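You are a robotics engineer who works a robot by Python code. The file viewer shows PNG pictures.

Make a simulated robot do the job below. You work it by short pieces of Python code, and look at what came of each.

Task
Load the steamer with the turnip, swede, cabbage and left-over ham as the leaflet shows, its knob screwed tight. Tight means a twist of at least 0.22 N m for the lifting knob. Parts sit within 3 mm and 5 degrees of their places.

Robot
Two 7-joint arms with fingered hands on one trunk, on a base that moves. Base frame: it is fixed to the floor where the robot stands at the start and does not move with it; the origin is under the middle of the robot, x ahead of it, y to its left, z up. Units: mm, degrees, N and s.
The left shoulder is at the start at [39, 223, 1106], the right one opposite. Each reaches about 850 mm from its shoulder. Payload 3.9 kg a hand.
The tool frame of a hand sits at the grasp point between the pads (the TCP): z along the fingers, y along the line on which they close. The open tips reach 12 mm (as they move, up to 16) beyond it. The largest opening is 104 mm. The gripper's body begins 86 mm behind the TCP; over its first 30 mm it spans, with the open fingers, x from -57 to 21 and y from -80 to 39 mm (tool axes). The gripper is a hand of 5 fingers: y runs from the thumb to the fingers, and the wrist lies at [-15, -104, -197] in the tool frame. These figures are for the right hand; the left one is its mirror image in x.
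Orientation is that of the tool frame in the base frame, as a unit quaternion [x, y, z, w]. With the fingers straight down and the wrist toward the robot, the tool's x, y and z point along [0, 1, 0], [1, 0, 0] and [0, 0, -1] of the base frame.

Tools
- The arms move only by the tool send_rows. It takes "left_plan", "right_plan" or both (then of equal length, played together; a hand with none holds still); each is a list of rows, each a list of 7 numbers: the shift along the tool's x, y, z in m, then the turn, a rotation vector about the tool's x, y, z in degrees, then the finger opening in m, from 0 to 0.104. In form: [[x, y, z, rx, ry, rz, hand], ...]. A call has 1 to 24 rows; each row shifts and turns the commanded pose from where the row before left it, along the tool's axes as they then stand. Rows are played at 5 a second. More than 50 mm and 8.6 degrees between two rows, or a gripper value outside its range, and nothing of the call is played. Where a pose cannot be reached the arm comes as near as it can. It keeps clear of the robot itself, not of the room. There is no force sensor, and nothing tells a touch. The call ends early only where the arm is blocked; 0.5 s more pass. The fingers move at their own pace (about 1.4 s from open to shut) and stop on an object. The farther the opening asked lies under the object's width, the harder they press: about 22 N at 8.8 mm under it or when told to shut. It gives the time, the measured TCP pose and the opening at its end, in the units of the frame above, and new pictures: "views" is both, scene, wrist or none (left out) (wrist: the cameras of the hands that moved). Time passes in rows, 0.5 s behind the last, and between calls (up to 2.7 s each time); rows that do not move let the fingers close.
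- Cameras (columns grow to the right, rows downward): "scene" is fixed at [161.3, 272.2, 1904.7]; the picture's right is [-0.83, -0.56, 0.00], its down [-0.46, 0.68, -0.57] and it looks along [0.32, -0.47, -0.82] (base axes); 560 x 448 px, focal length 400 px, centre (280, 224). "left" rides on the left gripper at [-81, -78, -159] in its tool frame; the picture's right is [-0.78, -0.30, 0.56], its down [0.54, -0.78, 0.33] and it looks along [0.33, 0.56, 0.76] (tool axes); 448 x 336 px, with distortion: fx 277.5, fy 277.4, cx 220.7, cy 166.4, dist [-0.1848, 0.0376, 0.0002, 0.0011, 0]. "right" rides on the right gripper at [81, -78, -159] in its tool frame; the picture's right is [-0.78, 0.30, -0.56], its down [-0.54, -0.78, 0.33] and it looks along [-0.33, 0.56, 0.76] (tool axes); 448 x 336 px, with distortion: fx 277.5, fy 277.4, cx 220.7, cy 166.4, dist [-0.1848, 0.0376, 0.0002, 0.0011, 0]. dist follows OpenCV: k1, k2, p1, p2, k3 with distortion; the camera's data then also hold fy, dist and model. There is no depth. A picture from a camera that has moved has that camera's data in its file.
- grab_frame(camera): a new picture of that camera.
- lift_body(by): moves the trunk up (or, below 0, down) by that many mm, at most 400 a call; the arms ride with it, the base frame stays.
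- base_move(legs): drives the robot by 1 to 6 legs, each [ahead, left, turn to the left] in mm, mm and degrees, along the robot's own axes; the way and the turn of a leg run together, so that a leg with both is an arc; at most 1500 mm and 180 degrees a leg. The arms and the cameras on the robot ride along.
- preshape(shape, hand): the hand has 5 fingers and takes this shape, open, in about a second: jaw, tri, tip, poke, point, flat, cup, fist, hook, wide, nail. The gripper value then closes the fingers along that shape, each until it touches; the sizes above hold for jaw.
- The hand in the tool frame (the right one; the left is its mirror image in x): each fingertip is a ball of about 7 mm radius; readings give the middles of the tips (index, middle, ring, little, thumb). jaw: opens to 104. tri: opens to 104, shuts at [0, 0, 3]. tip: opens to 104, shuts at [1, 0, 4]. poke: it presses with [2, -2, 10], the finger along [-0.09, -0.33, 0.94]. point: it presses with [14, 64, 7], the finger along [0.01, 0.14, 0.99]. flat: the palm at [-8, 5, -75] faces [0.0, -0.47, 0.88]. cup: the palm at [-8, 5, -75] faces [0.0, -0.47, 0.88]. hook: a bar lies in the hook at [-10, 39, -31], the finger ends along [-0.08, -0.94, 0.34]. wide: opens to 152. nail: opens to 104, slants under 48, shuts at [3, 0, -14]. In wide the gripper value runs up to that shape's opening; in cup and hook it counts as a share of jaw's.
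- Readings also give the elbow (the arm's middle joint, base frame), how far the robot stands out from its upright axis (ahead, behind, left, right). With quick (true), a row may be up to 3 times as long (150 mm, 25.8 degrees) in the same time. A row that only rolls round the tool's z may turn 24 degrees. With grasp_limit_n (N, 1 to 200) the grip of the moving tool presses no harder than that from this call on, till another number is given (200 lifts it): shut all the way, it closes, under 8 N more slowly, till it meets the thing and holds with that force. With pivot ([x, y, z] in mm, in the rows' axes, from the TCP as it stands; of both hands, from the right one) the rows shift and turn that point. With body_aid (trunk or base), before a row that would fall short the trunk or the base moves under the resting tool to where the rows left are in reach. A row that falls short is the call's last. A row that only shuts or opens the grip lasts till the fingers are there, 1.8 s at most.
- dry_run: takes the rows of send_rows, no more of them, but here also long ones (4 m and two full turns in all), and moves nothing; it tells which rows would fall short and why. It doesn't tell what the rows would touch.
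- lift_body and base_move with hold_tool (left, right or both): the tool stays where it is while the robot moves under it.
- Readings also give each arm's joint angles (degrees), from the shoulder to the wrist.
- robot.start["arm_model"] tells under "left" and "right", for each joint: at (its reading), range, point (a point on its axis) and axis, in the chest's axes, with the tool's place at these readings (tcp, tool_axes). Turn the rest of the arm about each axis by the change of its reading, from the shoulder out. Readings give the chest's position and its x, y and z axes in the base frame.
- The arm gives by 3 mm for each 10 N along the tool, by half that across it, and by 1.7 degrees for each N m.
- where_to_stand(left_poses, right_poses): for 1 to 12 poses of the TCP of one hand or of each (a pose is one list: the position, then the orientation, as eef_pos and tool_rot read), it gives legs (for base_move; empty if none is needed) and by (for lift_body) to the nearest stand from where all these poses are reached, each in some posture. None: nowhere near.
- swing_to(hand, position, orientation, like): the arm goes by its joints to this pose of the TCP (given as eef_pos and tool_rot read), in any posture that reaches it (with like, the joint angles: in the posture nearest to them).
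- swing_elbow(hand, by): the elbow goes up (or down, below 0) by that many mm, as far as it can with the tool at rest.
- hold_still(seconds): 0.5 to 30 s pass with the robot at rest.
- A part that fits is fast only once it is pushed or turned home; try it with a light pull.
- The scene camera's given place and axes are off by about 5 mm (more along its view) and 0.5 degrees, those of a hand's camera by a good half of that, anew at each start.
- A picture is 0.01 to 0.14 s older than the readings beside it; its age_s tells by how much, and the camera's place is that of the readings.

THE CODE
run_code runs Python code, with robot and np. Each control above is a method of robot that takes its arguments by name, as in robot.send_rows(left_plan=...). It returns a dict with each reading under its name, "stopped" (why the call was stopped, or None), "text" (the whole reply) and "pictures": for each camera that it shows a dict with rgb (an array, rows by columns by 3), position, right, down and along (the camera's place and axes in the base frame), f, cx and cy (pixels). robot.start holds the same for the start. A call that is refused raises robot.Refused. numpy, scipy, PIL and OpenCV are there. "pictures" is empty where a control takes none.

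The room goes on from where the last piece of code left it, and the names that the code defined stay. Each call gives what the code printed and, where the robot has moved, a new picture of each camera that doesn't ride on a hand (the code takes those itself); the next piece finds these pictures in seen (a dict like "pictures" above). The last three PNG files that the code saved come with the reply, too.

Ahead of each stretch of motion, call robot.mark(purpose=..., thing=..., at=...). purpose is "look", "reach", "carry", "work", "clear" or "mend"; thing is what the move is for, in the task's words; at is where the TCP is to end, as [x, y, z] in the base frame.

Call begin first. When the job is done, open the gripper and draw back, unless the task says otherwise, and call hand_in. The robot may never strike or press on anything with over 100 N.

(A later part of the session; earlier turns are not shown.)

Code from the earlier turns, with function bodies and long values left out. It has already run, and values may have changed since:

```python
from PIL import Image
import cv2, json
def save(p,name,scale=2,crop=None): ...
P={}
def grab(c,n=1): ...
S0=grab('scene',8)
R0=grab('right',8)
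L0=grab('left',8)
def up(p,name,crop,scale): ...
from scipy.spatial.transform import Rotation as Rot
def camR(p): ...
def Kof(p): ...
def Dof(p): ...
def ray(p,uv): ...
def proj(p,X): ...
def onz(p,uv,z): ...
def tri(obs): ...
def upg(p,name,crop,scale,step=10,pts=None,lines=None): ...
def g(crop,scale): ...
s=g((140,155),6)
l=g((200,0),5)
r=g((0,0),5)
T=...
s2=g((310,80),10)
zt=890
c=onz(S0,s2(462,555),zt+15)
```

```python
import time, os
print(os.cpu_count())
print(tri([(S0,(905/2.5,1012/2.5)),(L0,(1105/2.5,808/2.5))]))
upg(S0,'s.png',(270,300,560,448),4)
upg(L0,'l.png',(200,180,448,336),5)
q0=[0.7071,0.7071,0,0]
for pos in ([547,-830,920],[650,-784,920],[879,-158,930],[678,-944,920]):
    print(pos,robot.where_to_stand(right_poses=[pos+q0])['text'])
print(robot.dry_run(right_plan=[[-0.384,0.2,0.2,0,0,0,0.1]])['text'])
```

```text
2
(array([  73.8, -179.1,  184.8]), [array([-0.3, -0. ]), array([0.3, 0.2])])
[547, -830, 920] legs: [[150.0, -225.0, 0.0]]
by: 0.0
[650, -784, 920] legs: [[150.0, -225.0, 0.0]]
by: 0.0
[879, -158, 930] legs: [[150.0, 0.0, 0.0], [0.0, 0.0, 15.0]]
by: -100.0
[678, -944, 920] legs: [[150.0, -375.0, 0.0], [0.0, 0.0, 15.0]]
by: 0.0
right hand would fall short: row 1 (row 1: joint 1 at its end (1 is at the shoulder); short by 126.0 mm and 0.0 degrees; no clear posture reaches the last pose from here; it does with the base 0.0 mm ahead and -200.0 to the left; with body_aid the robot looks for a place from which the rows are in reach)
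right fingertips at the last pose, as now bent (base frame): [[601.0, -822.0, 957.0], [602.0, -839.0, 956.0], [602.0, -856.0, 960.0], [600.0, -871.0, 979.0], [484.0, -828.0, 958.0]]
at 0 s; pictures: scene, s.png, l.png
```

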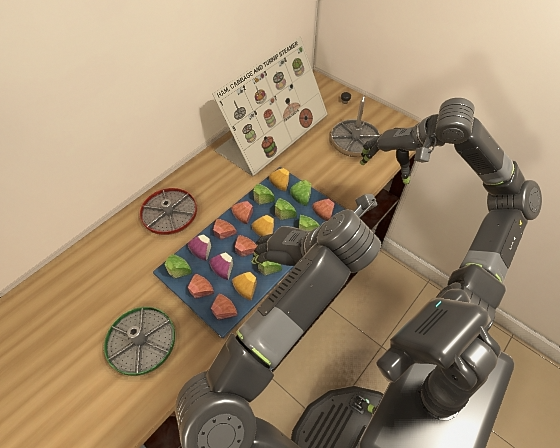

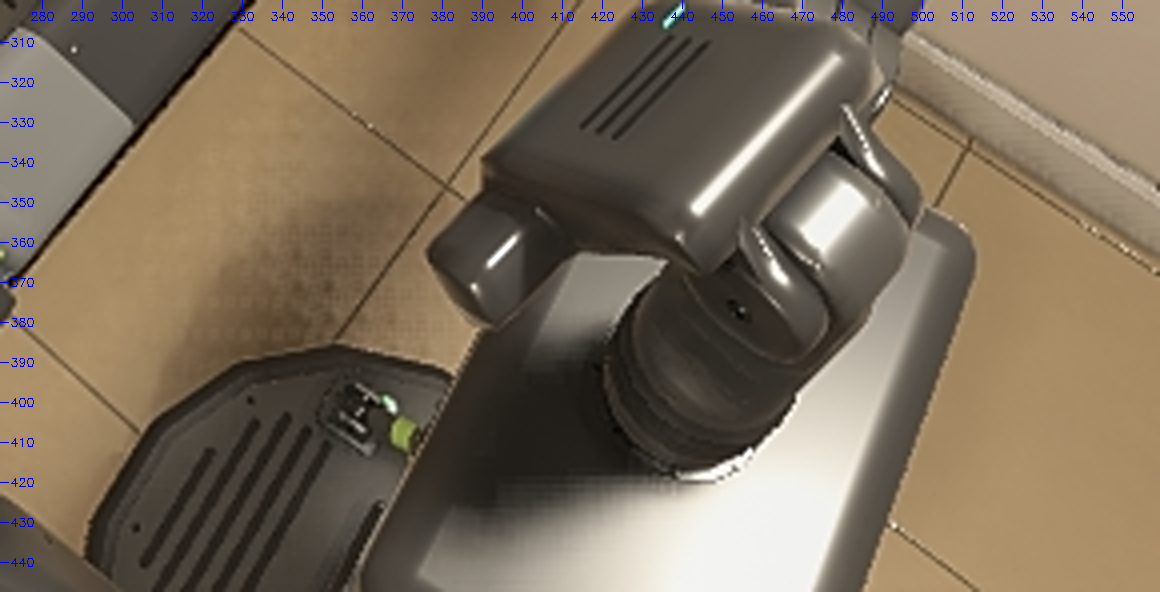

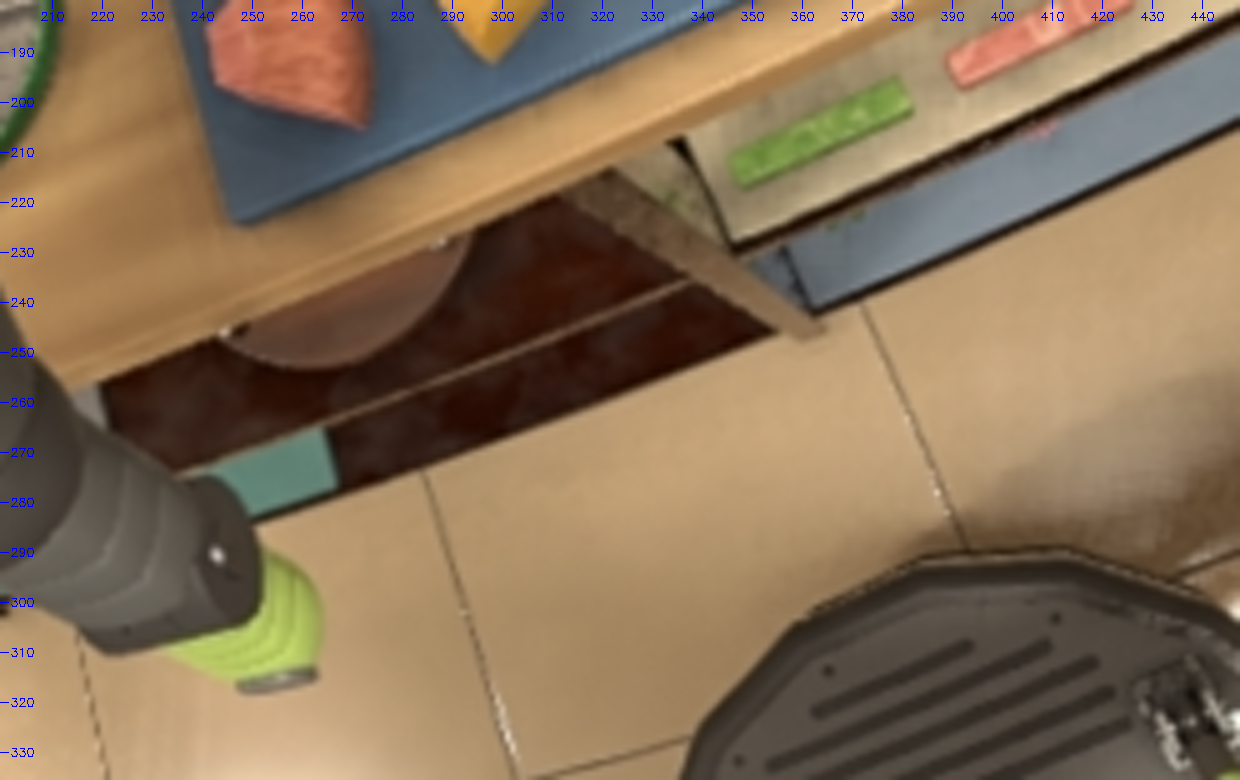

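```python
a=g((270,300),4); b=g((200,180),5)
print(tri([(S0,a(250,400)),(L0,b(1056,619))]), tri([(S0,a(136,527)),(L0,b(828,670))]))
for uv in [(450,372),(335,345),(230,365),(150,420),(88,525),(86,560)]: print('S',onz(S0,a(*uv),160))
for uv in [(1238,610),(1065,548),(925,552),(800,625),(700,720),(682,778)]: print('L',onz(L0,b(*uv),160))
for uv in [(425,472),(815,338),(1238,125)]: print('cab',onz(L0,b(*uv),0),onz(L0,b(*uv),50))
for uv in [(70,388),(610,168),(1000,0)]: print('edge',onz(L0,b(*uv),850),onz(L0,b(*uv),890))
for uv in [(900,85),(1158,272)]: print('wall foot',onz(S0,a(*uv),0))
print(onz(S0,(955/2.5,622/2.5),0))
# chest front
for uv in [(488,300),(362,570)]: print('chest',onz(S0,a(*uv),1180))
```

```text
(array([ 181.3, -118.5,  230.7]), [array([-0.2, -0. ]), array([0.2, 0.2])]) (array([214.6,  39.1, 238.7]), [array([-0.4, -0.1]), array([0.3, 0.3])])
S [  24.7 -274.   160. ]
S [ 135.  -231.1  160. ]
S [ 215.2 -153.1  160. ]
S [255.5 -62.3 160. ]
S [255.3  52.5 160. ]
S [240.4  78.9 160. ]
L [ 127.1 -232.2  160. ]
L [ 218.1 -147.4  160. ]
L [260.4 -54.7 160. ]
L [250.5  56.2 160. ]
L [214.3 160.2 160. ]
L [178.2 192.7 160. ]
cab [516.7 349.7   0. ] [508.3 332.   50. ]
cab [464.7 -47.9   0. ] [458.2 -51.2  50. ]
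cab [ 443.  -459.2    0. ] [ 437.3 -447.5   50. ]
edge [473.6 189.7 850. ] [459.4 164.8 890. ]
edge [445.4 -67.9 850. ] [433.3 -73.2 890. ]
edge [ 425.2 -219.9  850. ] [ 414.7 -213.6  890. ]
wall foot [-302.4 -942.9   -0. ]
wall foot [-619.6 -884.3    0. ]
[  344.7 -1009.9     0. ]
chest [ 103.9    9.  1180. ]
chest [ 100.9  133.  1180. ]
at 0 s; pictures: none, as the robot has not moved
```

```python
src=r'''
import numpy as np, cv2
from scipy.spatial import ConvexHull
from scipy.ndimage import map_coordinates, gaussian_filter
from scipy.spatial.transform import Rotation as Rot
NA=7
def wedge_pts(sh):
    # sh: ri,d,R,H,rt,ze,b1,b2,half   local frame: origin tray centre, +x outward
    ri,d,R,H,rt,ze,b1,b2,half=sh
    h=np.radians(half)
    prof=[(R,0),(R,ze)]
    for t,b in ((0.25,b1),(0.6,b2)):
        prof.append((R+(rt-R)*t, ze+(H-ze)*t+b))
    prof.append((rt,H))
    P=[]
    for r,z in prof:
        a=h-np.arcsin(d/r)
        for t in np.linspace(-a,a,NA): P.append((r*np.cos(t),r*np.sin(t),z))
    w=ri*np.tan(h)-d/np.cos(h)
    P+= [(ri,-w,H),(ri,w,H),(ri,-w,0),(ri,w,0)]
    return np.array(P)
NP_=5
IT0,IT1,IB0,IB1=NP_*NA,NP_*NA+1,NP_*NA+2,NP_*NA+3
def sharp_edges():
    # (i,j,face) : creases seen when the named flat face looks at the camera
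    E=[]
    for k in range(NP_-1):
        E.append((k*NA,(k+1)*NA,0)); E.append((k*NA+NA-1,(k+1)*NA+NA-1,1))
    E+=[((NP_-1)*NA,IT0,0),((NP_-1)*NA+NA-1,IT1,1),(IT0,IT1,2),(IT0,IB0,3),(IT1,IB1,4)]
    for j in range(NA-1): E.append(((NP_-1)*NA+j,(NP_-1)*NA+j+1,5))
    return E
EDG=sharp_edges()
def Rz(a):
    c,s=np.cos(np.radians(a)),np.sin(np.radians(a)); return np.array([[c,-s,0],[s,c,0],[0,0,1.]])
def search_edge(img,pts,nrm,rng=3.0,sig=0.7):
    # img HxWxC float; returns offset along the normal of the strongest step, and its strength
    ts=np.arange(-rng-1.5,rng+1.51,0.25)
    U=pts[:,None,0]+nrm[:,None,0]*ts; V=pts[:,None,1]+nrm[:,None,1]*ts
    pr=np.stack([map_coordinates(img[:,:,c],[V,U],order=1,mode='nearest') for c in range(img.shape[2])],-1)
    gr=gaussian_filter(pr,(0,sig*4,0),order=(0,1,0),mode='nearest')*4
    m=np.linalg.norm(gr,axis=2)
    w=m*np.exp(-0.5*(ts/(rng*1.2))**2)
    ismax=np.zeros_like(m,bool); ismax[:,1:-1]=(m[:,1:-1]>=m[:,:-2])&(m[:,1:-1]>=m[:,2:])
    w[~ismax]=0; w[:,np.abs(ts)>rng]=0
    k=np.clip(w.argmax(1),1,len(ts)-2); i=np.arange(len(k))
    a,b,c=m[i,k-1],m[i,k],m[i,k+1]
    den=a-2*b+c; den[np.abs(den)<1e-9]=-1e-9
    off=ts[k]+0.25*np.clip(0.5*(a-c)/den,-1,1)
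    return off,np.where(w.max(1)>0,b,0)
def feat(rgb,lum=0.35):
    f=rgb.astype(float); Y=f.mean(2)
    return np.stack([lum*Y*1.7,(f[...,0]-f[...,2])/1.41,(f[...,1]*2-f[...,0]-f[...,2])/2.45],-1)
'''
open('wm.py','w').write(src); exec(src)
types={'f1':'cab','m1':'ham','n1':'ham','f2':'tur','m2':'tur','n2':'swe','f3':'ham','m3':'ham','n3':'cab','f4':'ham','m4':'swe','n4':'tur','f5':'cab','m5':'cab','n5':'cab','f6':'swe','m6':'cab','n6':'ham'}
cs={'f1':(228,668),'m1':(362,787),'n1':(503,912),'f2':(357,550),'m2':(488,663),'n2':(628,783),'f3':(507,443),'m3':(630,543),'f4':(615,340),'m4':(738,425),'f5':(740,237),'m5':(872,325),'f6':(836,143),'m6':(968,222),'n6':(1102,325)}
cl={'n3':(712,722),'n4':(940,615),'n5':(1175,480)}
W={}
for k in types:
    c=onz(S0,s(*cs[k]),908) if k in cs else onz(L0,l(*cl[k]),908)
    yaw=(-97 if int(k[1])%2 else 83)
    W[k]=np.array([c[0],c[1],yaw],float)   # position of the local point (52,0), outward direction
SH={'tur':[26,2.5,80,36,42,9,4,4,30],'swe':[26,2.5,80,36,42,9,4,4,30],'cab':[26,2.5,80,42,42,12,6,6,30],'ham':[26,2.5,78,27,42,7,3,3,30]}
ZB=893
def wworld(w,sh,z): return (wedge_pts(sh)-[52,0,0])@Rz(w[2]).T+[w[0],w[1],z]
def wlines(p,X):
    uv=proj(p,X); h=ConvexHull(uv).vertices
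    return [uv[np.r_[h,h[0]]]]
for p,n,c,sc in ((S0,'s.png',(140,155,350,345),5),(L0,'l.png',(200,0,448,235),4),(R0,'r.png',(0,0,240,225),4)):
    upg(p,n,c,sc,lines=sum([wlines(p,wworld(W[k],SH[types[k]],ZB)) for k in W],[]))
```

```text
at 0 s; pictures: s.png, l.png, r.png
```

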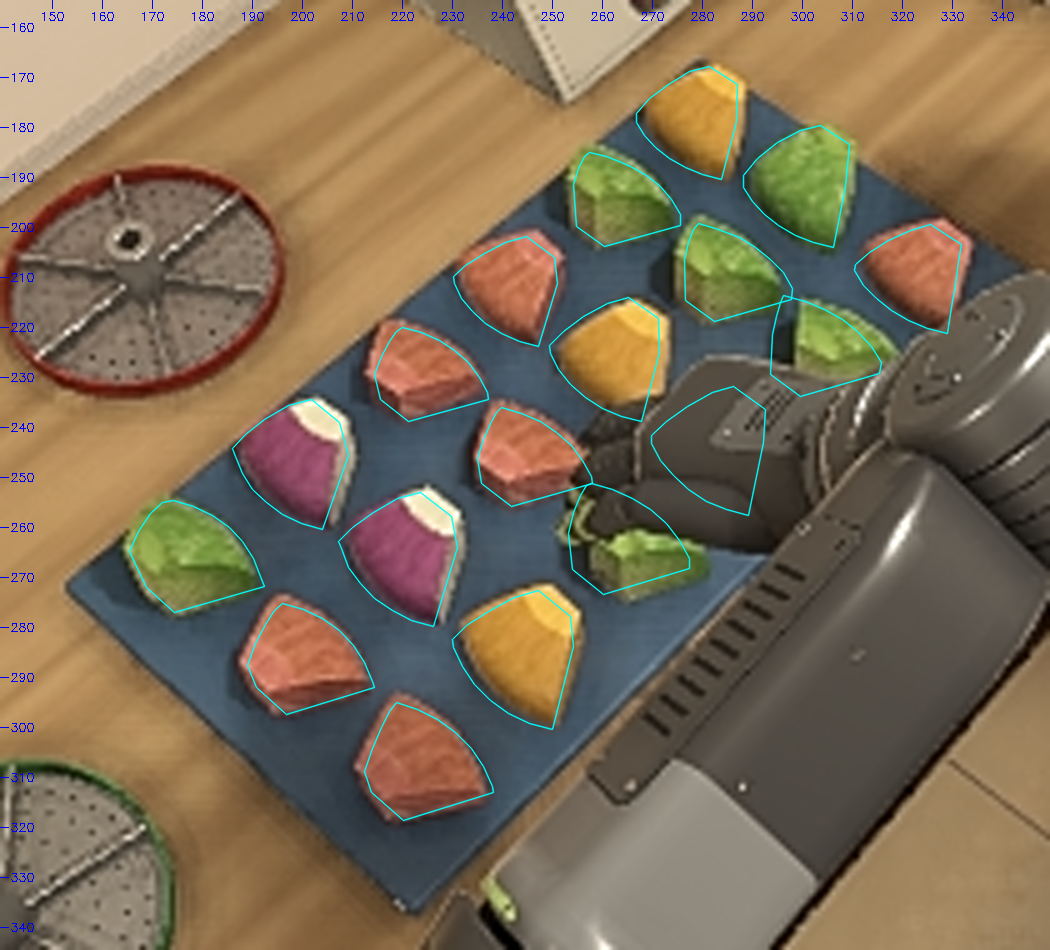

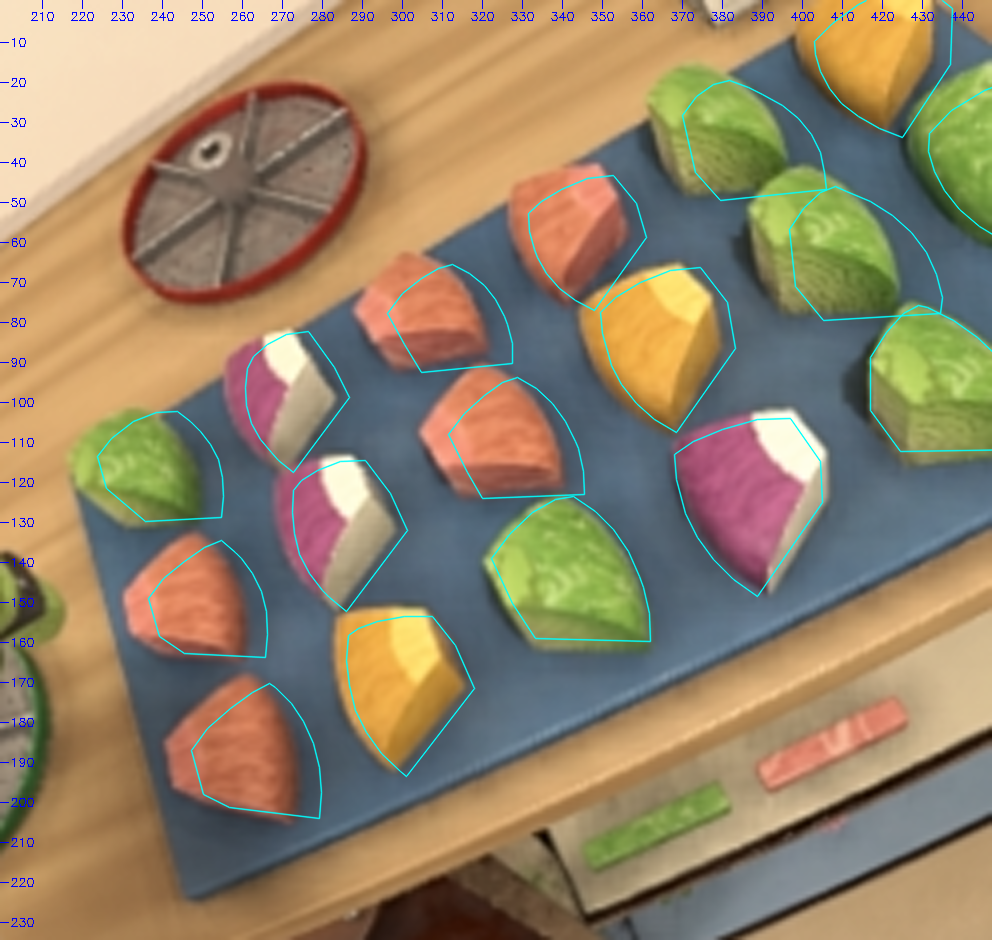

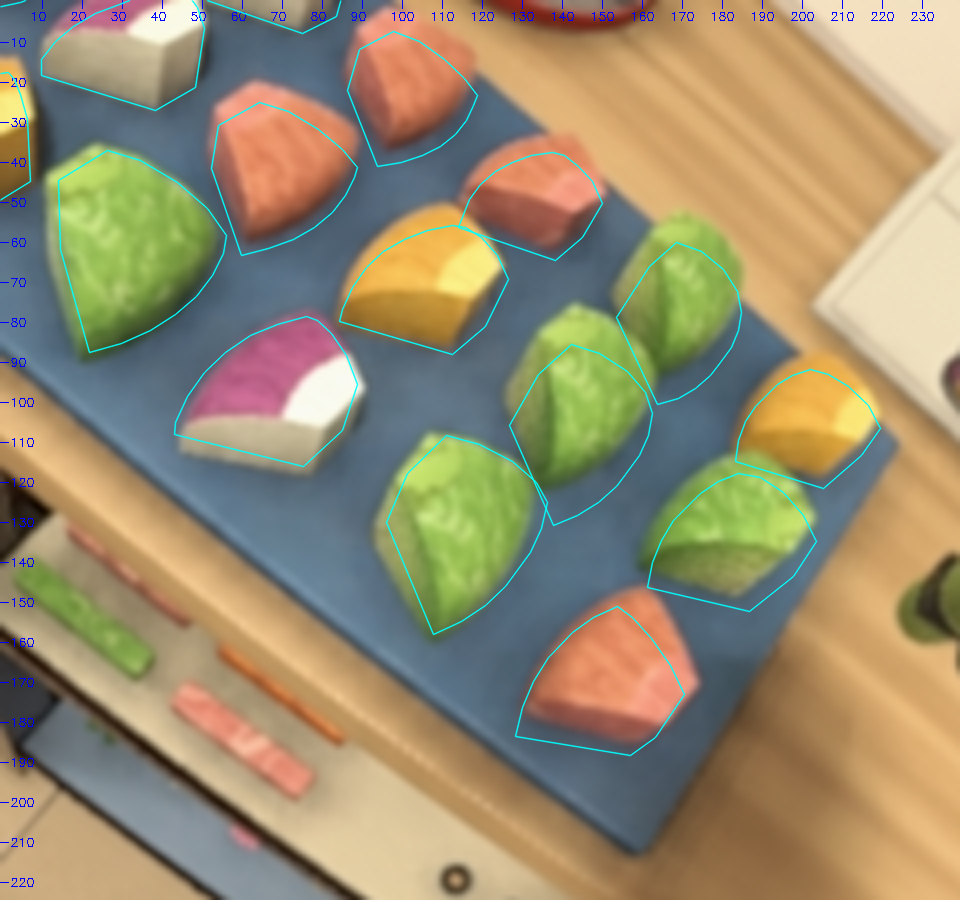

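```python
src2=r'''
PAR={}; PRI={}
def setp(k,v,sig,mean=None):
    PAR[k]=np.array(v,float).ravel(); PRI[k]=(PAR[k].copy() if mean is None else np.array(mean,float).ravel(), np.ones(len(PAR[k]))*np.array(sig,float))
for c in ('left','right'): setp('cam_'+c,np.zeros(6),[3,3,3,.35,.35,.35])
setp('cam_scene',np.zeros(6),[5,5,10,.5,.5,.5])
VIEWS={}
def addview(name,p,cam,objs,mask=None,tool=None,noise=(.3,.3,.3,.04,.04,.04)):
    v=dict(name=name,p=p,cam=cam,objs=list(objs),mask=mask,F=feat(p['rgb']),R=camR(p),pos=np.array(p['position'],float),tool=tool,k=Dof(p))
    setp('v_'+name,np.zeros(6),noise if cam!='scene' else 1e-3)
    VIEWS[name]=v; return v
def vcam(v,P=None):
    P=P or PAR
    d=P['cam_'+v['cam']]+P['v_'+v['name']]
    return Rot.from_rotvec(np.radians(d[3:])).as_matrix().T@v['R'], v['pos']+v['R'].T@d[:3]
def vproj(v,X,P=None):
    R,o=vcam(v,P); p=v['p']; c=(np.atleast_2d(X)-o)@R.T
    z=np.maximum(c[:,2],1); x=c[:,0]/z;y=c[:,1]/z;r2=x*x+y*y;k=v['k']
    f=1+k[0]*r2+k[1]*r2*r2
    xd=x*f+2*k[2]*x*y+k[3]*(r2+2*x*x); yd=y*f+k[2]*(r2+2*y*y)+2*k[3]*x*y
    return np.stack([p['f']*xd+p['cx']+PP[0],p.get('fy',p['f'])*yd+p['cy']+PP[1]],1)
PP=[0,0]
def vp(v):
    R,o=vcam(v); p=dict(v['p']); p.update(position=o,right=R[0],down=R[1],along=R[2]); return p
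OBJ={}
class Wedge:
    solid=True
    def __init__(s,name,typ,zkey): s.name=name; s.typ=typ; s.zkey=zkey; s.keys=['w_'+name,'sh_'+typ]+([zkey] if zkey else [])
    def pose(s,P,v=None):
        w=P['w_'+s.name]
        if len(w)==3: R=Rz(w[2]); return R,np.array([w[0],w[1],P[s.zkey][0]])
        R=Rz(w[2])@Rot.from_rotvec(np.radians([w[4],w[5],0])).as_matrix(); return R,np.array([w[0],w[1],w[3]])
    def pts(s,P,v=None):
        R,t=s.pose(P,v); return (wedge_pts(P['sh_'+s.typ])-[52,0,0])@R.T+t
    def edges(s,v,X,uv):
        h=ConvexHull(uv).vertices; E=[(h[i],h[(i+1)%len(h)],1.0) for i in range(len(h))]
        o=vcam(v)[1]; c=X.mean(0)
        def facing(a,b,cc):
            n=np.cross(X[b]-X[a],X[cc]-X[a]); n/=np.linalg.norm(n)
            if n@(X[a]-c)<0: n=-n
            d=o-X[a]; return n@d/np.linalg.norm(d)
        f0=facing(0,IB0,IT0); f1=facing(NA-1,IB1,IT1); fi=facing(IB0,IB1,IT0); ft=facing(IT0,IT1,(NP_-1)*NA+3)
        vis={0:f0>.2,1:f1>.2,2:fi>.2 and ft>.2,3:fi>.2 and f0>.2,4:fi>.2 and f1>.2,5:ft>.3 and s.typ in('tur','swe')}
        hs=set(h)
        for i,j,f in EDG:
            if vis[f] and not(i in hs and j in hs and f in(0,1,5)): E.append((i,j,0.6))
        return E
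def inside(hull,q,m=0):
    return (q@hull.equations[:,:2].T+hull.equations[:,2]).max(1)<m
def measure(v,rng,names=None,step=2.0,thr=4.0):
    o=vcam(v)[1]; G={}
    for n in v['objs']:
        X=OBJ[n].pts(PAR,v); uv=vproj(v,X); R,_=vcam(v); c=(X-o)@R.T
        if c[:,2].min()<20 or np.abs(c[:,:2]/c[:,2:]).min(0).max()>1.1 or np.linalg.norm(c[:,:2]/c[:,2:],axis=1).max()>(1.6 if OBJ[n].solid else 9): continue
        G[n]=(X,uv,np.linalg.norm(X.mean(0)-o),ConvexHull(uv) if OBJ[n].solid else None)
    out=[]; Hh,Ww=v['F'].shape[:2]
    for n,(X,uv,dist,_) in G.items():
        if names is not None and n not in names: continue
        I=[];J=[];T=[];Wt=[]
        for i,j,w in OBJ[n].edges(v,X,uv):
            L=np.linalg.norm(uv[j]-uv[i])
            if L<0.7 or L>2000: continue
            m=max(1,int(round(L/step)))
            for t in (np.arange(m)+.5)/m:
                I.append(i);J.append(j);T.append(t);Wt.append(w*np.sqrt(min(1,L/m/step)))
        if not I: continue
        I=np.array(I);J=np.array(J);T=np.array(T)[:,None];Wt=np.array(Wt)
        Q=X[I]*(1-T)+X[J]*T; q=vproj(v,Q); d=vproj(v,Q+0.01*(X[J]-X[I]))-q; d/=np.linalg.norm(d,axis=1)[:,None]+1e-12; nr=np.stack([d[:,1],-d[:,0]],1)
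        c=(Q-o)@vcam(v)[0].T
        ok=(q[:,0]>3)&(q[:,0]<Ww-4)&(q[:,1]>3)&(q[:,1]<Hh-4)&(np.linalg.norm(c[:,:2]/c[:,2:],axis=1)<1.35)
        dq=np.linalg.norm(Q-o,axis=1)
        for m,(X2,uv2,d2,h2) in G.items():
            if m!=n and h2 is not None:
                ok&=~(inside(h2,q,2.0)&(d2<(dist if OBJ[n].solid else dq+15)))
        if hasattr(OBJ[n],'hide'): ok&=~OBJ[n].hide(v,Q,q)
        if v['mask'] is not None:
            ok&=~v['mask'][np.clip(q[:,1].round().astype(int),0,Hh-1),np.clip(q[:,0].round().astype(int),0,Ww-1)]
        if ok.sum()<3: continue
        I,J,T,Wt,q,nr=I[ok],J[ok],T[ok],Wt[ok],q[ok],nr[ok]
        off,st=search_edge(v['F'],q,nr,rng,sig=0.7 if v['cam']!='right' else 1.0)
        ok=st>thr*(1 if v['cam']!='right' else .6)
        if ok.sum()<3: continue
        out.append(dict(v=v,n=n,I=I[ok],J=J[ok],T=T[ok],w=Wt[ok],m=(q+nr*off[:,None])[ok],nr=nr[ok]))
    return out
def bres(b,P):
    if 'fn' in b: return b['fn'](P)
    X=OBJ[b['n']].pts(P,b['v']); Q=X[b['I']]*(1-b['T'])+X[b['J']]*b['T']
    return ((vproj(b['v'],Q,P)-b['m'])*b['nr']).sum(1)
def bkeys(b):
    return b['keys'] if 'fn' in b else OBJ[b['n']].keys+['cam_'+b['v']['cam'],'v_'+b['v']['name']]
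def solve(B,free,c=0.6,sig=0.6,it=2):
    idx={};n=0
    for k in free: idx[k]=slice(n,n+len(PAR[k])); n+=len(PAR[k])
    for _ in range(it):
        H=np.zeros((n,n));gv=np.zeros(n); allr=[]
        for k in free:
            m,sg=PRI[k]; sl=idx[k]; H[sl,sl]+=np.diag(1/sg**2); gv[sl]+=(PAR[k]-m)/sg**2
        for b in B:
            r=bres(b,PAR); cols=[];Jc=[]
            for k in bkeys(b):
                if k not in idx: continue
                for i in range(len(PAR[k])):
                    old=PAR[k][i]; PAR[k][i]=old+1e-3; Jc.append((bres(b,PAR)-r)/1e-3); PAR[k][i]=old; cols.append(idx[k].start+i)
            allr.append(r)
            if not cols: continue
            Jm=np.array(Jc).T; w=b['w']**2/(1+(r/b.get('c',c))**2)**(2 if c<1 else 1)/sig**2
            H[np.ix_(cols,cols)]+=Jm.T@(Jm*w[:,None]); gv[cols]+=Jm.T@(w*r)
        dx=-np.linalg.solve(H,gv)
        for k in free: PAR[k]=PAR[k]+dx[idx[k]]
    C=np.linalg.inv(H); r=np.concatenate(allr)
    return {k:np.sqrt(np.diag(C)[idx[k]]) for k in free},np.median(np.abs(r)),len(r)
def fit(views,free,rngs=(4,3,2,1.5,1.5),names=None,extra=[],it=2):
    for rng in rngs:
        B=sum([measure(VIEWS[v],rng,names) for v in views],[])+extra
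        sd,med,n=solve(B,free,c=max(0.8,rng*0.5),it=it)
    return sd,med,n
def vlines(v,names=None):
    L=[]
    for n in names or v['objs']:
        X=OBJ[n].pts(PAR,v); uv=vproj(v,X); R,o=vcam(v); c=(X-o)@R.T
        good=(c[:,2]>20)&(np.linalg.norm(c[:,:2]/c[:,2:],axis=1)<1.6)
        if OBJ[n].solid and not good.all(): continue
        for i,j,w in OBJ[n].edges(v,X,uv):
            Q=np.linspace(X[i],X[j],12 if np.linalg.norm(X[i]-X[j])>40 else 2); c=(Q-o)@R.T
            gd=(c[:,2]>20)&(np.linalg.norm(c[:,:2]/c[:,2:],axis=1)<1.5)
            if gd.sum()>1: L.append(vproj(v,Q[gd]))
    return L
def show(vn,name,crop=None,scale=2.5,names=None,pts=None):
    v=VIEWS[vn]; h,w=v['F'].shape[:2]
    upg(v['p'],name,crop or (0,0,w,h),scale,step=10 if scale>4 else 20,lines=vlines(v,names),pts=pts)
def polymask(shape,polys):
    m=np.zeros(shape[:2],np.uint8)
    for P_ in polys: cv2.fillPoly(m,[np.array(P_,np.int32)],1)
    return m>0
'''
open('ba.py','w').write(src2); exec(src2)
for t in SH: setp('sh_'+t,SH[t],[5,2,5,6,6,4,3,3,1.0])
setp('zb',[893],20)
for k in W:
    setp('w_'+k,W[k]+[0,8,0],[30,30,15]); OBJ[k]=Wedge(k,types[k],'zb')
mS=polymask(S0['rgb'].shape,[[(248,250),(255,236),(268,232),(278,223),(312,226),(325,217),(350,200),(400,260),(300,400),(232,335),(290,268),(280,266),(250,266)]])
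mL=polymask(L0['rgb'].shape,[[(0,100),(160,110),(220,140),(220,200),(270,300),(0,336)]])
addview('S0',S0,'scene',W,mS); addview('L0',L0,'left',W,mL); addview('R0',R0,'right',W)
PAR['cam_scene'][3:]=0
# first: hand cameras only
for k in ('n3','n4','n5'): PAR['w_'+k][1]-=8
t0=time.time()
print(fit(['L0','R0'],['w_'+k for k in W],rngs=(6,5,4,3))[1:])
print(fit(['S0'],['cam_scene'],rngs=(6,5,4,3))[1:])
free=['w_'+k for k in W]+['sh_'+t for t in SH]+['zb','cam_scene','cam_left','cam_right']
sd,med,n=fit(['S0','L0','R0'],free,rngs=(3,3,2,2,1.5,1.5))
print(med,n,time.time()-t0)
np.set_printoptions(precision=2)
for k in free: print(k,PAR[k],sd[k])
show('S0','s.png',(140,155,350,345),5);show('L0','l.png',(200,0,448,235),4);show('R0','r.png',(0,0,240,225),4)
```

```text
(np.float64(0.8409220441767421), 2086)
(np.float64(0.6035423155412534), 664)
0.1349587776565248 2897 13.87760853767395
w_f1 [710.5  -15.05 -95.69] [4.28 3.64 0.78]
w_m1 [620.69  -3.51 -98.93] [3.62 3.6  0.7 ]
w_n1 [ 530.4     6.93 -102.  ] [3.04 3.54 0.65]
w_f2 [ 700.25 -104.73   86.19] [4.12 3.24 0.81]
w_m2 [609.71 -94.42  83.62] [3.43 3.12 0.6 ]
w_n2 [519.61 -82.72  80.29] [2.84 3.   0.56]
w_f3 [ 690.59 -187.13  -89.68] [4.05 3.06 0.62]
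w_m3 [ 600.65 -176.63  -93.02] [3.39 2.93 0.52]
w_n3 [ 509.87 -167.35  -95.84] [2.8  2.77 0.49]
w_f4 [ 680.26 -275.83   76.28] [3.95 3.12 0.68]
w_m4 [ 590.39 -266.58   89.03] [3.32 3.05 0.54]
w_n4 [ 499.35 -257.46   86.58] [2.72 2.95 0.48]
w_f5 [ 670.47 -361.32  -99.02] [4.01 3.05 0.66]
w_m5 [ 580.33 -351.07 -102.61] [3.36 2.88 0.55]
w_n5 [ 489.68 -340.64  -90.67] [2.71 2.76 0.52]
w_f6 [ 660.7  -450.53   82.67] [3.95 3.86 0.65]
w_m6 [ 570.02 -437.83   80.72] [3.28 3.59 0.59]
w_n6 [ 479.52 -428.85   77.02] [2.73 3.5  0.61]
sh_tur [28.65  3.29 81.76 38.72 47.11 17.36  5.72  4.54 29.47] [1.94 0.98 1.92 0.54 1.89 0.62 0.91 0.74 0.43]
sh_swe [27.52  3.18 80.54 38.4  45.33 16.77  5.12  3.62 30.35] [1.9  0.99 1.88 0.54 1.85 0.73 0.88 0.72 0.42]
sh_cab [25.41  2.2  78.43 50.12 44.38 20.59  7.38  5.26 30.  ] [1.55 0.79 1.59 0.54 1.74 0.6  0.6  0.64 0.33]
sh_ham [26.32  2.84 79.71 30.43 43.13 15.5   3.74  2.78 30.36] [1.7  0.89 1.71 0.44 2.81 0.55 0.74 0.66 0.35]
zb [897.87] [4.51]
cam_scene [-2.72  0.86  5.9   0.11 -0.26 -0.75] [3.46 3.28 6.66 0.14 0.17 0.19]
cam_left [ 3.54  0.66  1.16  0.09 -0.03  0.1 ] [2.1  2.05 2.03 0.16 0.13 0.17]
cam_right [ 0.31 -2.25 -3.49 -0.15 -0.05  0.07] [2.17 2.29 2.14 0.15 0.13 0.17]
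at 0 s; pictures: s.png, l.png, r.png
```

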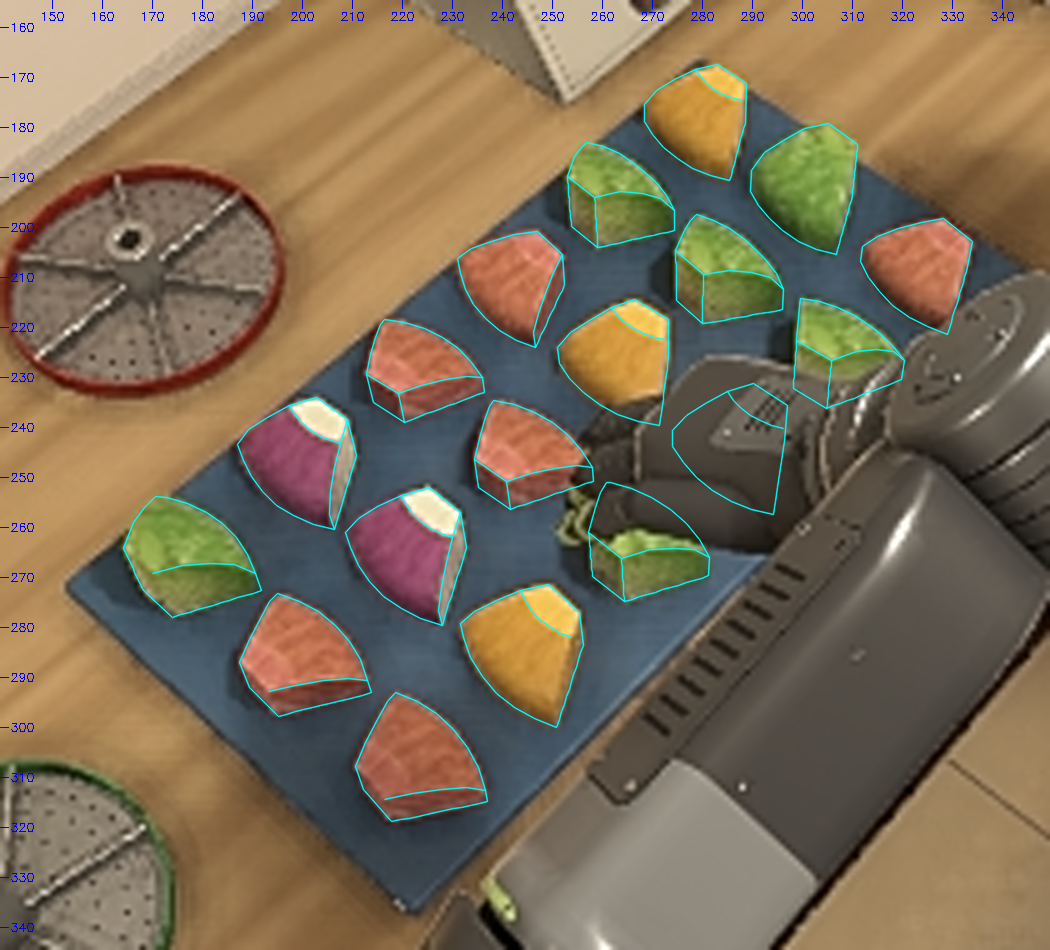

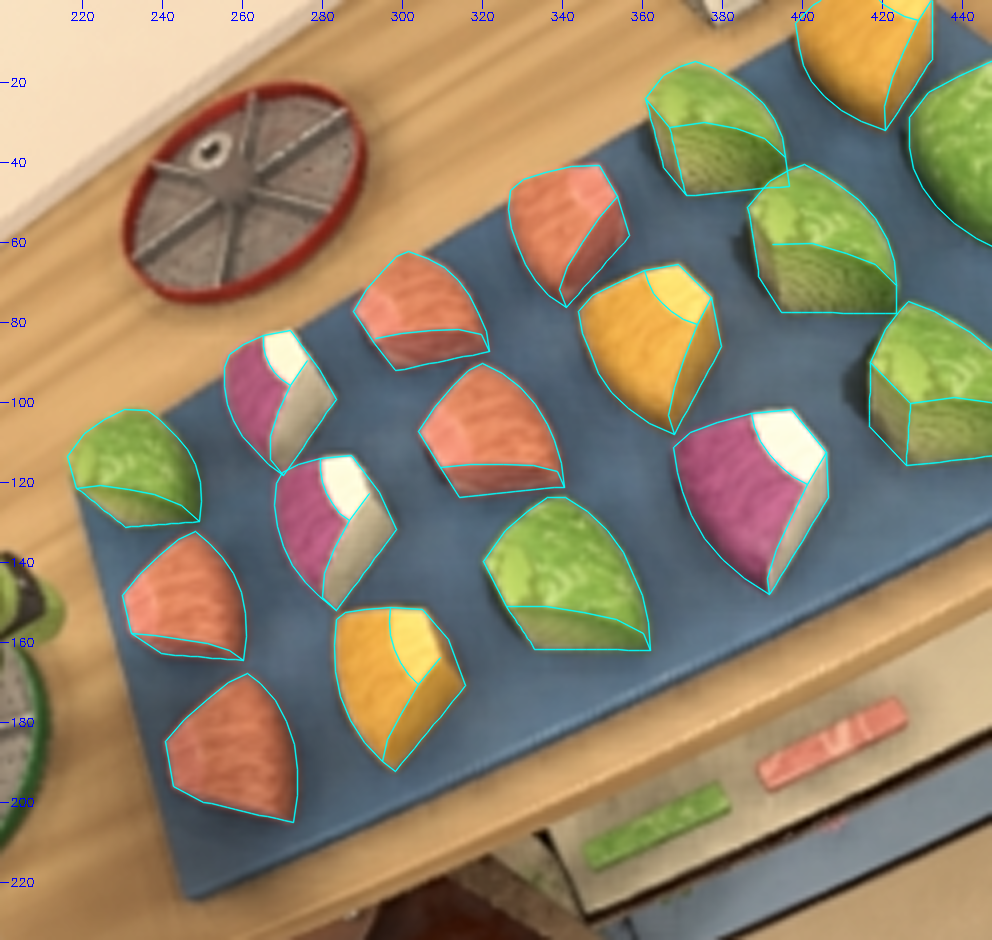

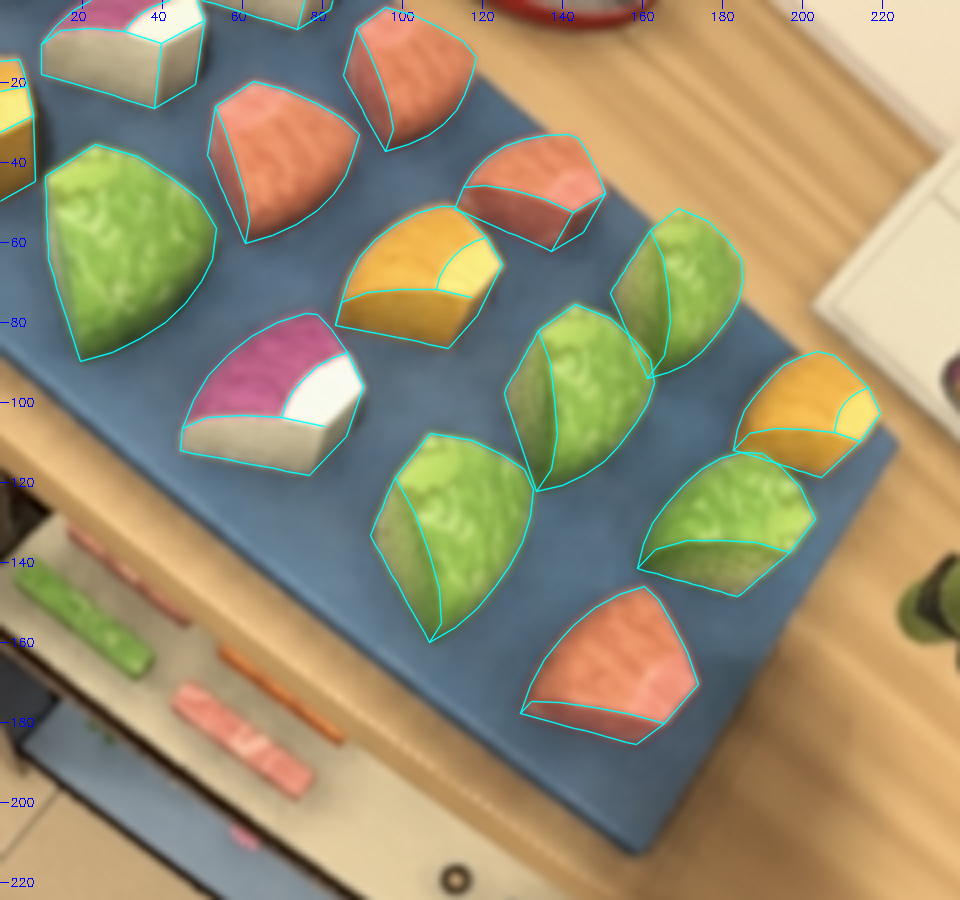

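```python
src3=r'''
NC=36
def circ(r,z,n=NC):
    a=np.arange(n)*2*np.pi/n; return np.stack([r*np.cos(a),r*np.sin(a),np.full(n,z)],1)
class Tray:
    # shape: Rout, rim height, rim thickness, floor z, hub top radius, hub top z, hole radius, hub foot radius
    solid=False
    def __init__(s,name,shk,use=(0,1,2,3,4,5)): s.name=name; s.shk=shk; s.keys=['t_'+name,shk]; s.use=use
    def pose(s,P,v=None):
        w=P['t_'+s.name]; R=Rz(w[2])
        if len(w)==6: R=Rot.from_rotvec(np.radians([w[4],w[5],0])).as_matrix()@R
        return R,np.array([w[0],w[1],w[3]])
    def pts(s,P,v=None):
        Ro,hr,tr,zf,rh,zh,rho,rf=P[s.shk][:8]; R,t=s.pose(P,v)
        X=np.vstack([circ(Ro,hr),circ(Ro,0),circ(Ro-tr,hr),circ(Ro-tr,zf),circ(rh,zh),circ(rho,zh)])
        return X@R.T+t
    def edges(s,v,X,uv):
        o=vcam(v)[1]; c=X[:NC].mean(0); E=[]
        for i in range(NC):
            j=(i+1)%NC; m=(X[i]+X[j])/2; n=m-c; n/=np.linalg.norm(n); d=o-m; d/=np.linalg.norm(d); f=n@d
            if 0 in s.use and f<-0.03: E.append((i,j,1))
            if 1 in s.use and f>0.05: E.append((NC+i,NC+j,1))
            if 2 in s.use and f>0.05: E.append((2*NC+i,2*NC+j,.8))
            if 3 in s.use and f<-0.15: E.append((3*NC+i,3*NC+j,.8))
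            if 6 in s.use and f>0.25: E.append((i,j,.8))
            if 7 in s.use and f<-0.25: E.append((2*NC+i,2*NC+j,.8))
        for i in range(0,NC,2):
            j=(i+2)%NC
            if 4 in s.use: E.append((4*NC+i,4*NC+j,.8))
            if 5 in s.use: E.append((5*NC+i,5*NC+j,.8))
        return E
'''
open('tr.py','w').write(src3); exec(src3)
vS=vp(VIEWS['S0'])
cg=onz(vS,(138.5,340),895); cr=onz(vS,(167.5,210.5),895); cb=onz(vS,s2(462,560),905)
print(cg,cr,cb)
setp('ts_g',[86,10,2.5,2,16,55,7,18],[4,4,1.5,1.5,3,12,2,3]); setp('ts_r',[86,10,2.5,2,16,42,7,18],[4,4,1.5,1.5,3,12,2,3])
setp('t_g',[cg[0],cg[1],0,890],[20,20,30,4]); setp('t_r',[cr[0],cr[1],0,890],[20,20,30,4])
OBJ['g']=Tray('g','ts_g'); OBJ['r']=Tray('r','ts_r')
for n,k,uv in (('g','ts_g',(133,331)),('r','ts_r',(165.4,202.4))):
    hs=np.arange(20,90); e=[np.linalg.norm(vproj(VIEWS['S0'],np.r_[PAR['t_'+n][:2],890+h])[0]-uv) for h in hs]; PAR[k][5]=hs[np.argmin(e)]; PRI[k][0][5]=PAR[k][5]; print(n,PAR[k][5],min(e))
VIEWS['S0']['objs']+=['g','r']; VIEWS['L0']['objs']+=['r']
sd,med,n=fit(['S0','L0'],['t_g','t_r','ts_g','ts_r'],names=['g','r'],rngs=(3,2,1.5,1.2,1.2))
for k in sd: print(k,PAR[k],sd[k])
show('S0','s.png',(90,295,190,385),9,['g']); show('S0','r.png',(130,175,210,245),11,['r']); show('L0','l.png',(220,10,300,85),11,['r'])
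```

```text
[653.86 192.86 895.  ] [ 883.78 -149.4   895.  ] [ 560.79 -778.88  905.  ]
g 62.0 1.6038193764943702
r 45.0 0.8852861771004858
t_g [653.24 189.95  -1.4  890.22] [1.99 0.38 1.82 3.96]
t_r [ 884.75 -153.23    1.67  886.57] [0.63 0.23 2.16 0.8 ]
ts_g [88.55  4.82 -0.66  3.17 15.26 60.3   7.59 18.  ] [0.52 1.71 0.56 1.06 0.5  1.5  0.62 3.  ]
ts_r [87.35 11.22  4.03  1.22 15.25 45.23  7.24 18.  ] [0.33 0.86 0.6  0.68 0.63 0.94 0.94 3.  ]
at 0 s; pictures: s.png, r.png, l.png
```

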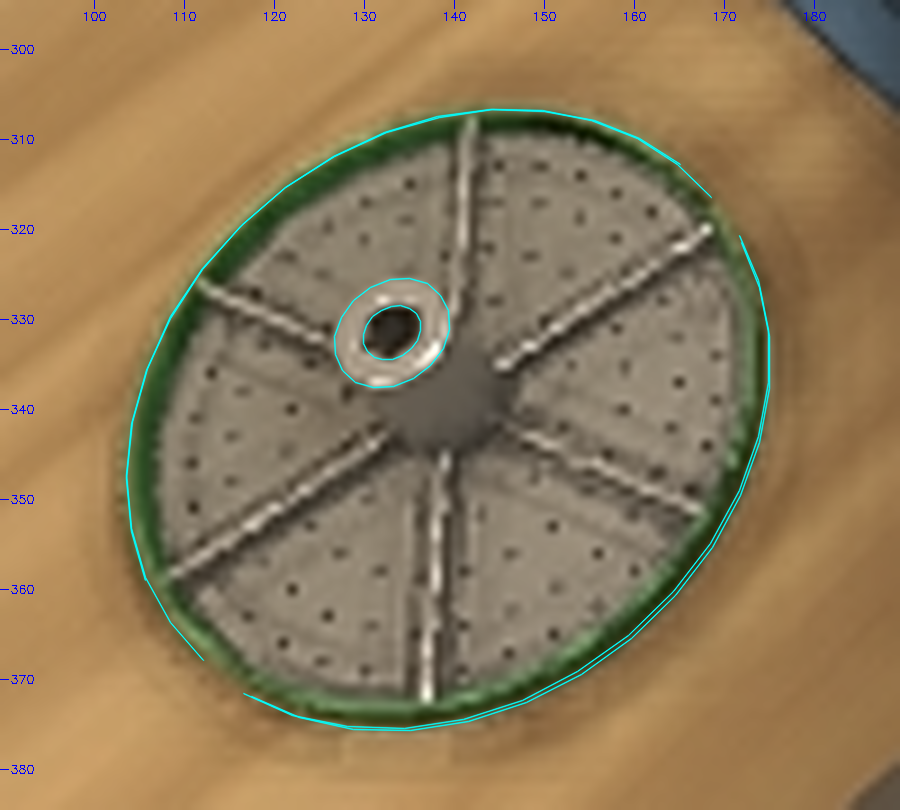

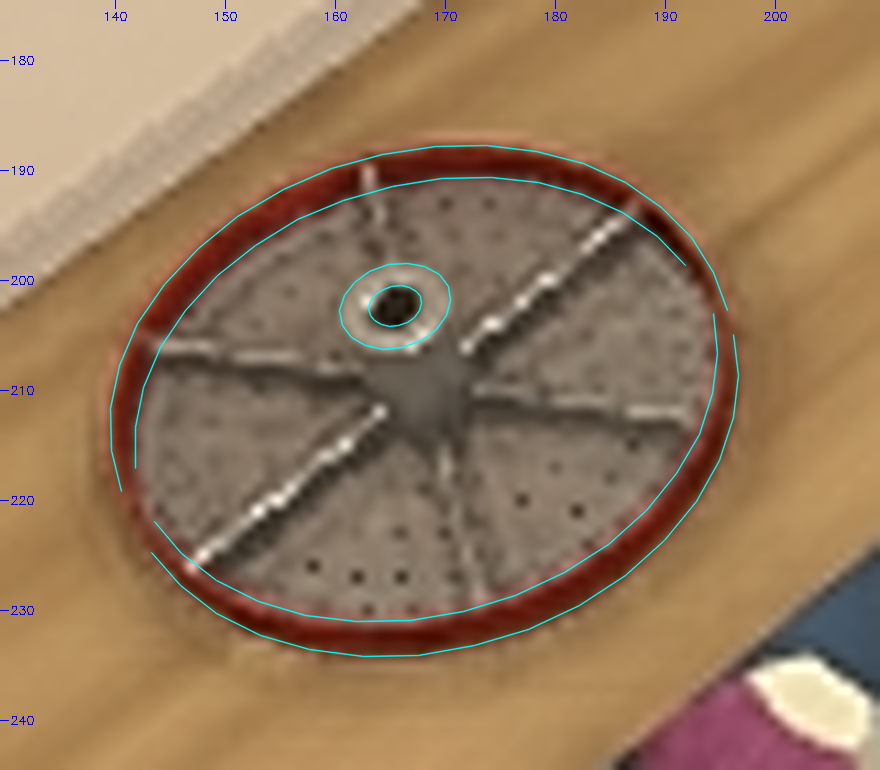

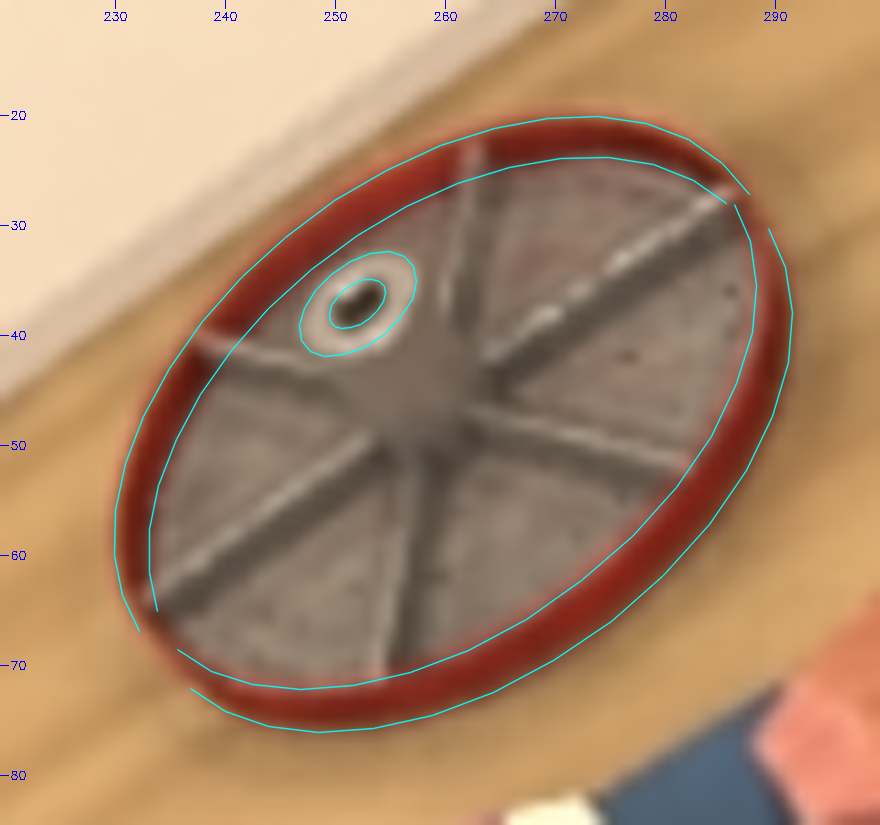

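```python
vS=vp(VIEWS['S0'])
E=np.array([onz(vS,s2(*uv),912) for uv in [(222,565),(320,432),(535,432),(698,552),(370,705)]])
def fitc(E):
    A=np.c_[2*E[:,:2],np.ones(len(E))]; x=np.linalg.lstsq(A,(E[:,:2]**2).sum(1),rcond=None)[0]; return x[:2],np.sqrt(x[2]+x[:2]@x[:2])
c,rr=fitc(E); print(c,rr,np.degrees(np.arctan2(E[:,1]-c[1],E[:,0]-c[0]))%60)
for nm,pp in (('g',[(142,307.5),(168.8,319.7),(167.5,351.5),(137,372.5),(108,358.7),(111.5,326)]),('r',[(163,189.8),(187.5,193),(192.5,212.5),(173,229),(147,226),(143,206)])):
    E=np.array([onz(vS,uv,898) for uv in pp]); c,rr=fitc(E); print(nm,c,rr,np.degrees(np.arctan2(E[:,1]-c[1],E[:,0]-c[0]))%60)
for k,uv,z in [('knob foot',s2(352,222),888),('corner',(787/2.5,175/2.5),888),('wall/table front',(1045/2.5,302/2.5),888),('table edge',(1030/2.5,395/2.5),888),('table edge2',(360/2.5,1115/2.5),888),('leaflet R',(820/2.5,287/2.5),888),('leaflet L',s(680,126),888)]:
    print(k,onz(vS,uv,z))
print('leaflet top R',tri([(vS,(200+800/8,30+50/8)),(vp(VIEWS['R0']),(200+1240/6,655/6))]))
src4=r'''
AM=robot.start['arm_model']
def rodr(a,t):
    K=np.array([[0,-a[2],a[1]],[a[2],0,-a[0]],[-a[1],a[0],0]]); return np.eye(3)+np.sin(t)*K+(1-np.cos(t))*K@K
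class Arm:
    def __init__(s,h):
        m=AM[h]; s.h=h; s.q0=np.array(m['at']); s.rg=np.array(m['range']); s.p=np.array(m['point']); s.a=np.array(m['axis']); s.a/=np.linalg.norm(s.a,axis=1)[:,None]
        s.t=np.array(m['tcp']); u,_,vt=np.linalg.svd(np.array(m['tool_axes']).T); s.R=u@vt
    def fk(s,q):
        R=np.eye(3); t=np.zeros(3); Pp=[];A=[]
        for i in range(7):
            Pp.append(R@s.p[i]+t); A.append(R@s.a[i])
            Ri=rodr(s.a[i],np.radians(q[i]-s.q0[i])); t=t+R@(s.p[i]-Ri@s.p[i]); R=R@Ri
        return R@s.t+t,R@s.R,np.array(Pp),np.array(A)
    def ik(s,pos,R,q,it=60,center=0.0,marg=2):
        q=np.array(q,float); lo=s.rg[:,0]+marg; hi=s.rg[:,1]-marg
        for k in range(it):
            t,Rc,Pp,A=s.fk(q); e=np.r_[pos-t,200*Rot.from_matrix(R@Rc.T).as_rotvec()]
            n=np.linalg.norm(e)
            if n<0.3 and (center==0 or k>it*0.6): return q,n
            J=np.vstack([np.cross(A,t-Pp).T,200*A.T])
            if n>120: e*=120/n
            Wv=np.ones(7)
            for _ in range(2):
                Jw=J*Wv; Ji=Jw.T@np.linalg.inv(Jw@Jw.T+np.eye(6)*(30+n*2)); dq=np.degrees(Wv*(Ji@e))
                blk=((q>=hi-1e-6)&(dq>0))|((q<=lo+1e-6)&(dq<0))
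                if not blk.any(): break
                Wv[blk]=0
            if center and k<it*0.6:
                z=np.linalg.svd(J)[2][-1]; gq=1/np.maximum(q-s.rg[:,0],1)**2-1/np.maximum(s.rg[:,1]-q,1)**2
                dq+=z*np.clip(center*3000*(z@gq),-4,4)
            q=np.clip(q+dq,lo,hi)
        return q,n
    def margin(s,q): return min((q-s.rg[:,0]).min(),(s.rg[:,1]-q).min())
ARM={h:Arm(h) for h in('left','right')}
def chest_of(r):
    u,_,vt=np.linalg.svd(np.array(r['chest axes']).T); return np.array(r['chest position'],float),u@vt
def relchest(r):
    cp,cR=chest_of(r); x,y,h=r['robot x, y, heading']; return Rz(-h)@(cp-[x,y,0]),Rz(-h)@cR
CH=relchest(robot.start)
def chest_at(st,dz=0): return Rz(st[2])@(CH[0]+[0,0,dz])+[st[0],st[1],0],Rz(st[2])@CH[1]
def toolR(yaw,tilt=0,pitch=0):
    # yaw: heading of tool y; tilt: about tool y (positive: wrist goes to tool +x side); pitch about tool x
    R0=np.array([[0,1,0],[1,0,0],[0,0,-1.]]).T
    return Rz(yaw)@R0@Rot.from_euler('y',-tilt,degrees=True).as_matrix()@Rot.from_euler('x',pitch,degrees=True).as_matrix()
SEED={'right':[[22.6,94.2,32.1,109.2,97.7,-99.9,21.7],[90,60,60,80,60,-80,30],[135,10,70,90,86,-100,90],[100,90,90,60,0,-60,0],[100,90,90,60,-60,60,-120],[100,90,90,60,120,60,120]]}
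SEED['left']=[list(np.array(q)*[1,1,-1,1,-1,-1,-1]) for q in SEED['right']]
def solve_arm(h,pos,R,st,dz=0,seeds=None,center=1.0):
    cp,cR=chest_at(st,dz); p=cR.T@(np.array(pos)-cp); Rl=cR.T@R; out=[]
    for q in seeds or SEED[h]:
        q,n=ARM[h].ik(p,Rl,q,center=center)
        if n<1.5: out.append((ARM[h].margin(q),q,(ARM[h].fk(q)[2]@cR.T+cp)))
    return sorted(out,key=lambda x:-x[0])
TA=-6.5
def uv2xy(u,v): return (Rz(TA)@[u,v,0])[:2]
def xy2uv(p): return (Rz(-TA)@[p[0],p[1],0])[:2]
'''
open('kin.py','w').write(src4); exec(src4)
print(toolR(0,30)@[-15,-104,-197], toolR(0,0)@[-15,-104,-197])
print(solve_arm('right',robot.start['right_eef_pos'],toolR(0),robot.start['robot x, y, heading'],center=0)[0])
```

```text
[ 556.72 -768.65] 82.81997474273355 [34.81 36.86 38.84 39.94 35.53]
g [654.1  189.44] 84.22549728649668 [11.16 11.43 11.81 12.95 12.39 12.12]
r [ 885.79 -153.37] 82.09054391103048 [24.6  25.09 24.74 25.18 26.41 27.12]
knob foot [ 695.83 -941.67  888.  ]
corner [  903.15 -1051.22   888.  ]
wall/table front [  414.02 -1003.36   888.  ]
table edge [ 351.7  -809.88  888.  ]
table edge2 [470.99 353.47 888.  ]
leaflet R [ 709.72 -837.    888.  ]
leaflet L [ 757.11 -424.74  888.  ]
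leaflet top R (array([ 862.18, -856.  , 1143.34]), [array([ 0.4, -0.4]), array([-0.7, -0.3])])
[-104.     85.51  178.11] [-104.  -15.  197.]
(np.float64(25.813047841507952), array([ 43.47, 103.74,   3.15, 108.85, 104.24, -89.19,  19.04]), array([[  39.19, -154.09, 1105.98],
       [  39.19, -223.59, 1106.02],
       [  24.91, -319.06, 1124.48],
       [   6.78, -541.63, 1180.61],
       [  82.76, -528.3 , 1242.36],
       [ 239.72, -461.27, 1356.9 ],
       [ 272.79, -461.22, 1312.97]]))
at 0 s; pictures: none, as the robot has not moved
```

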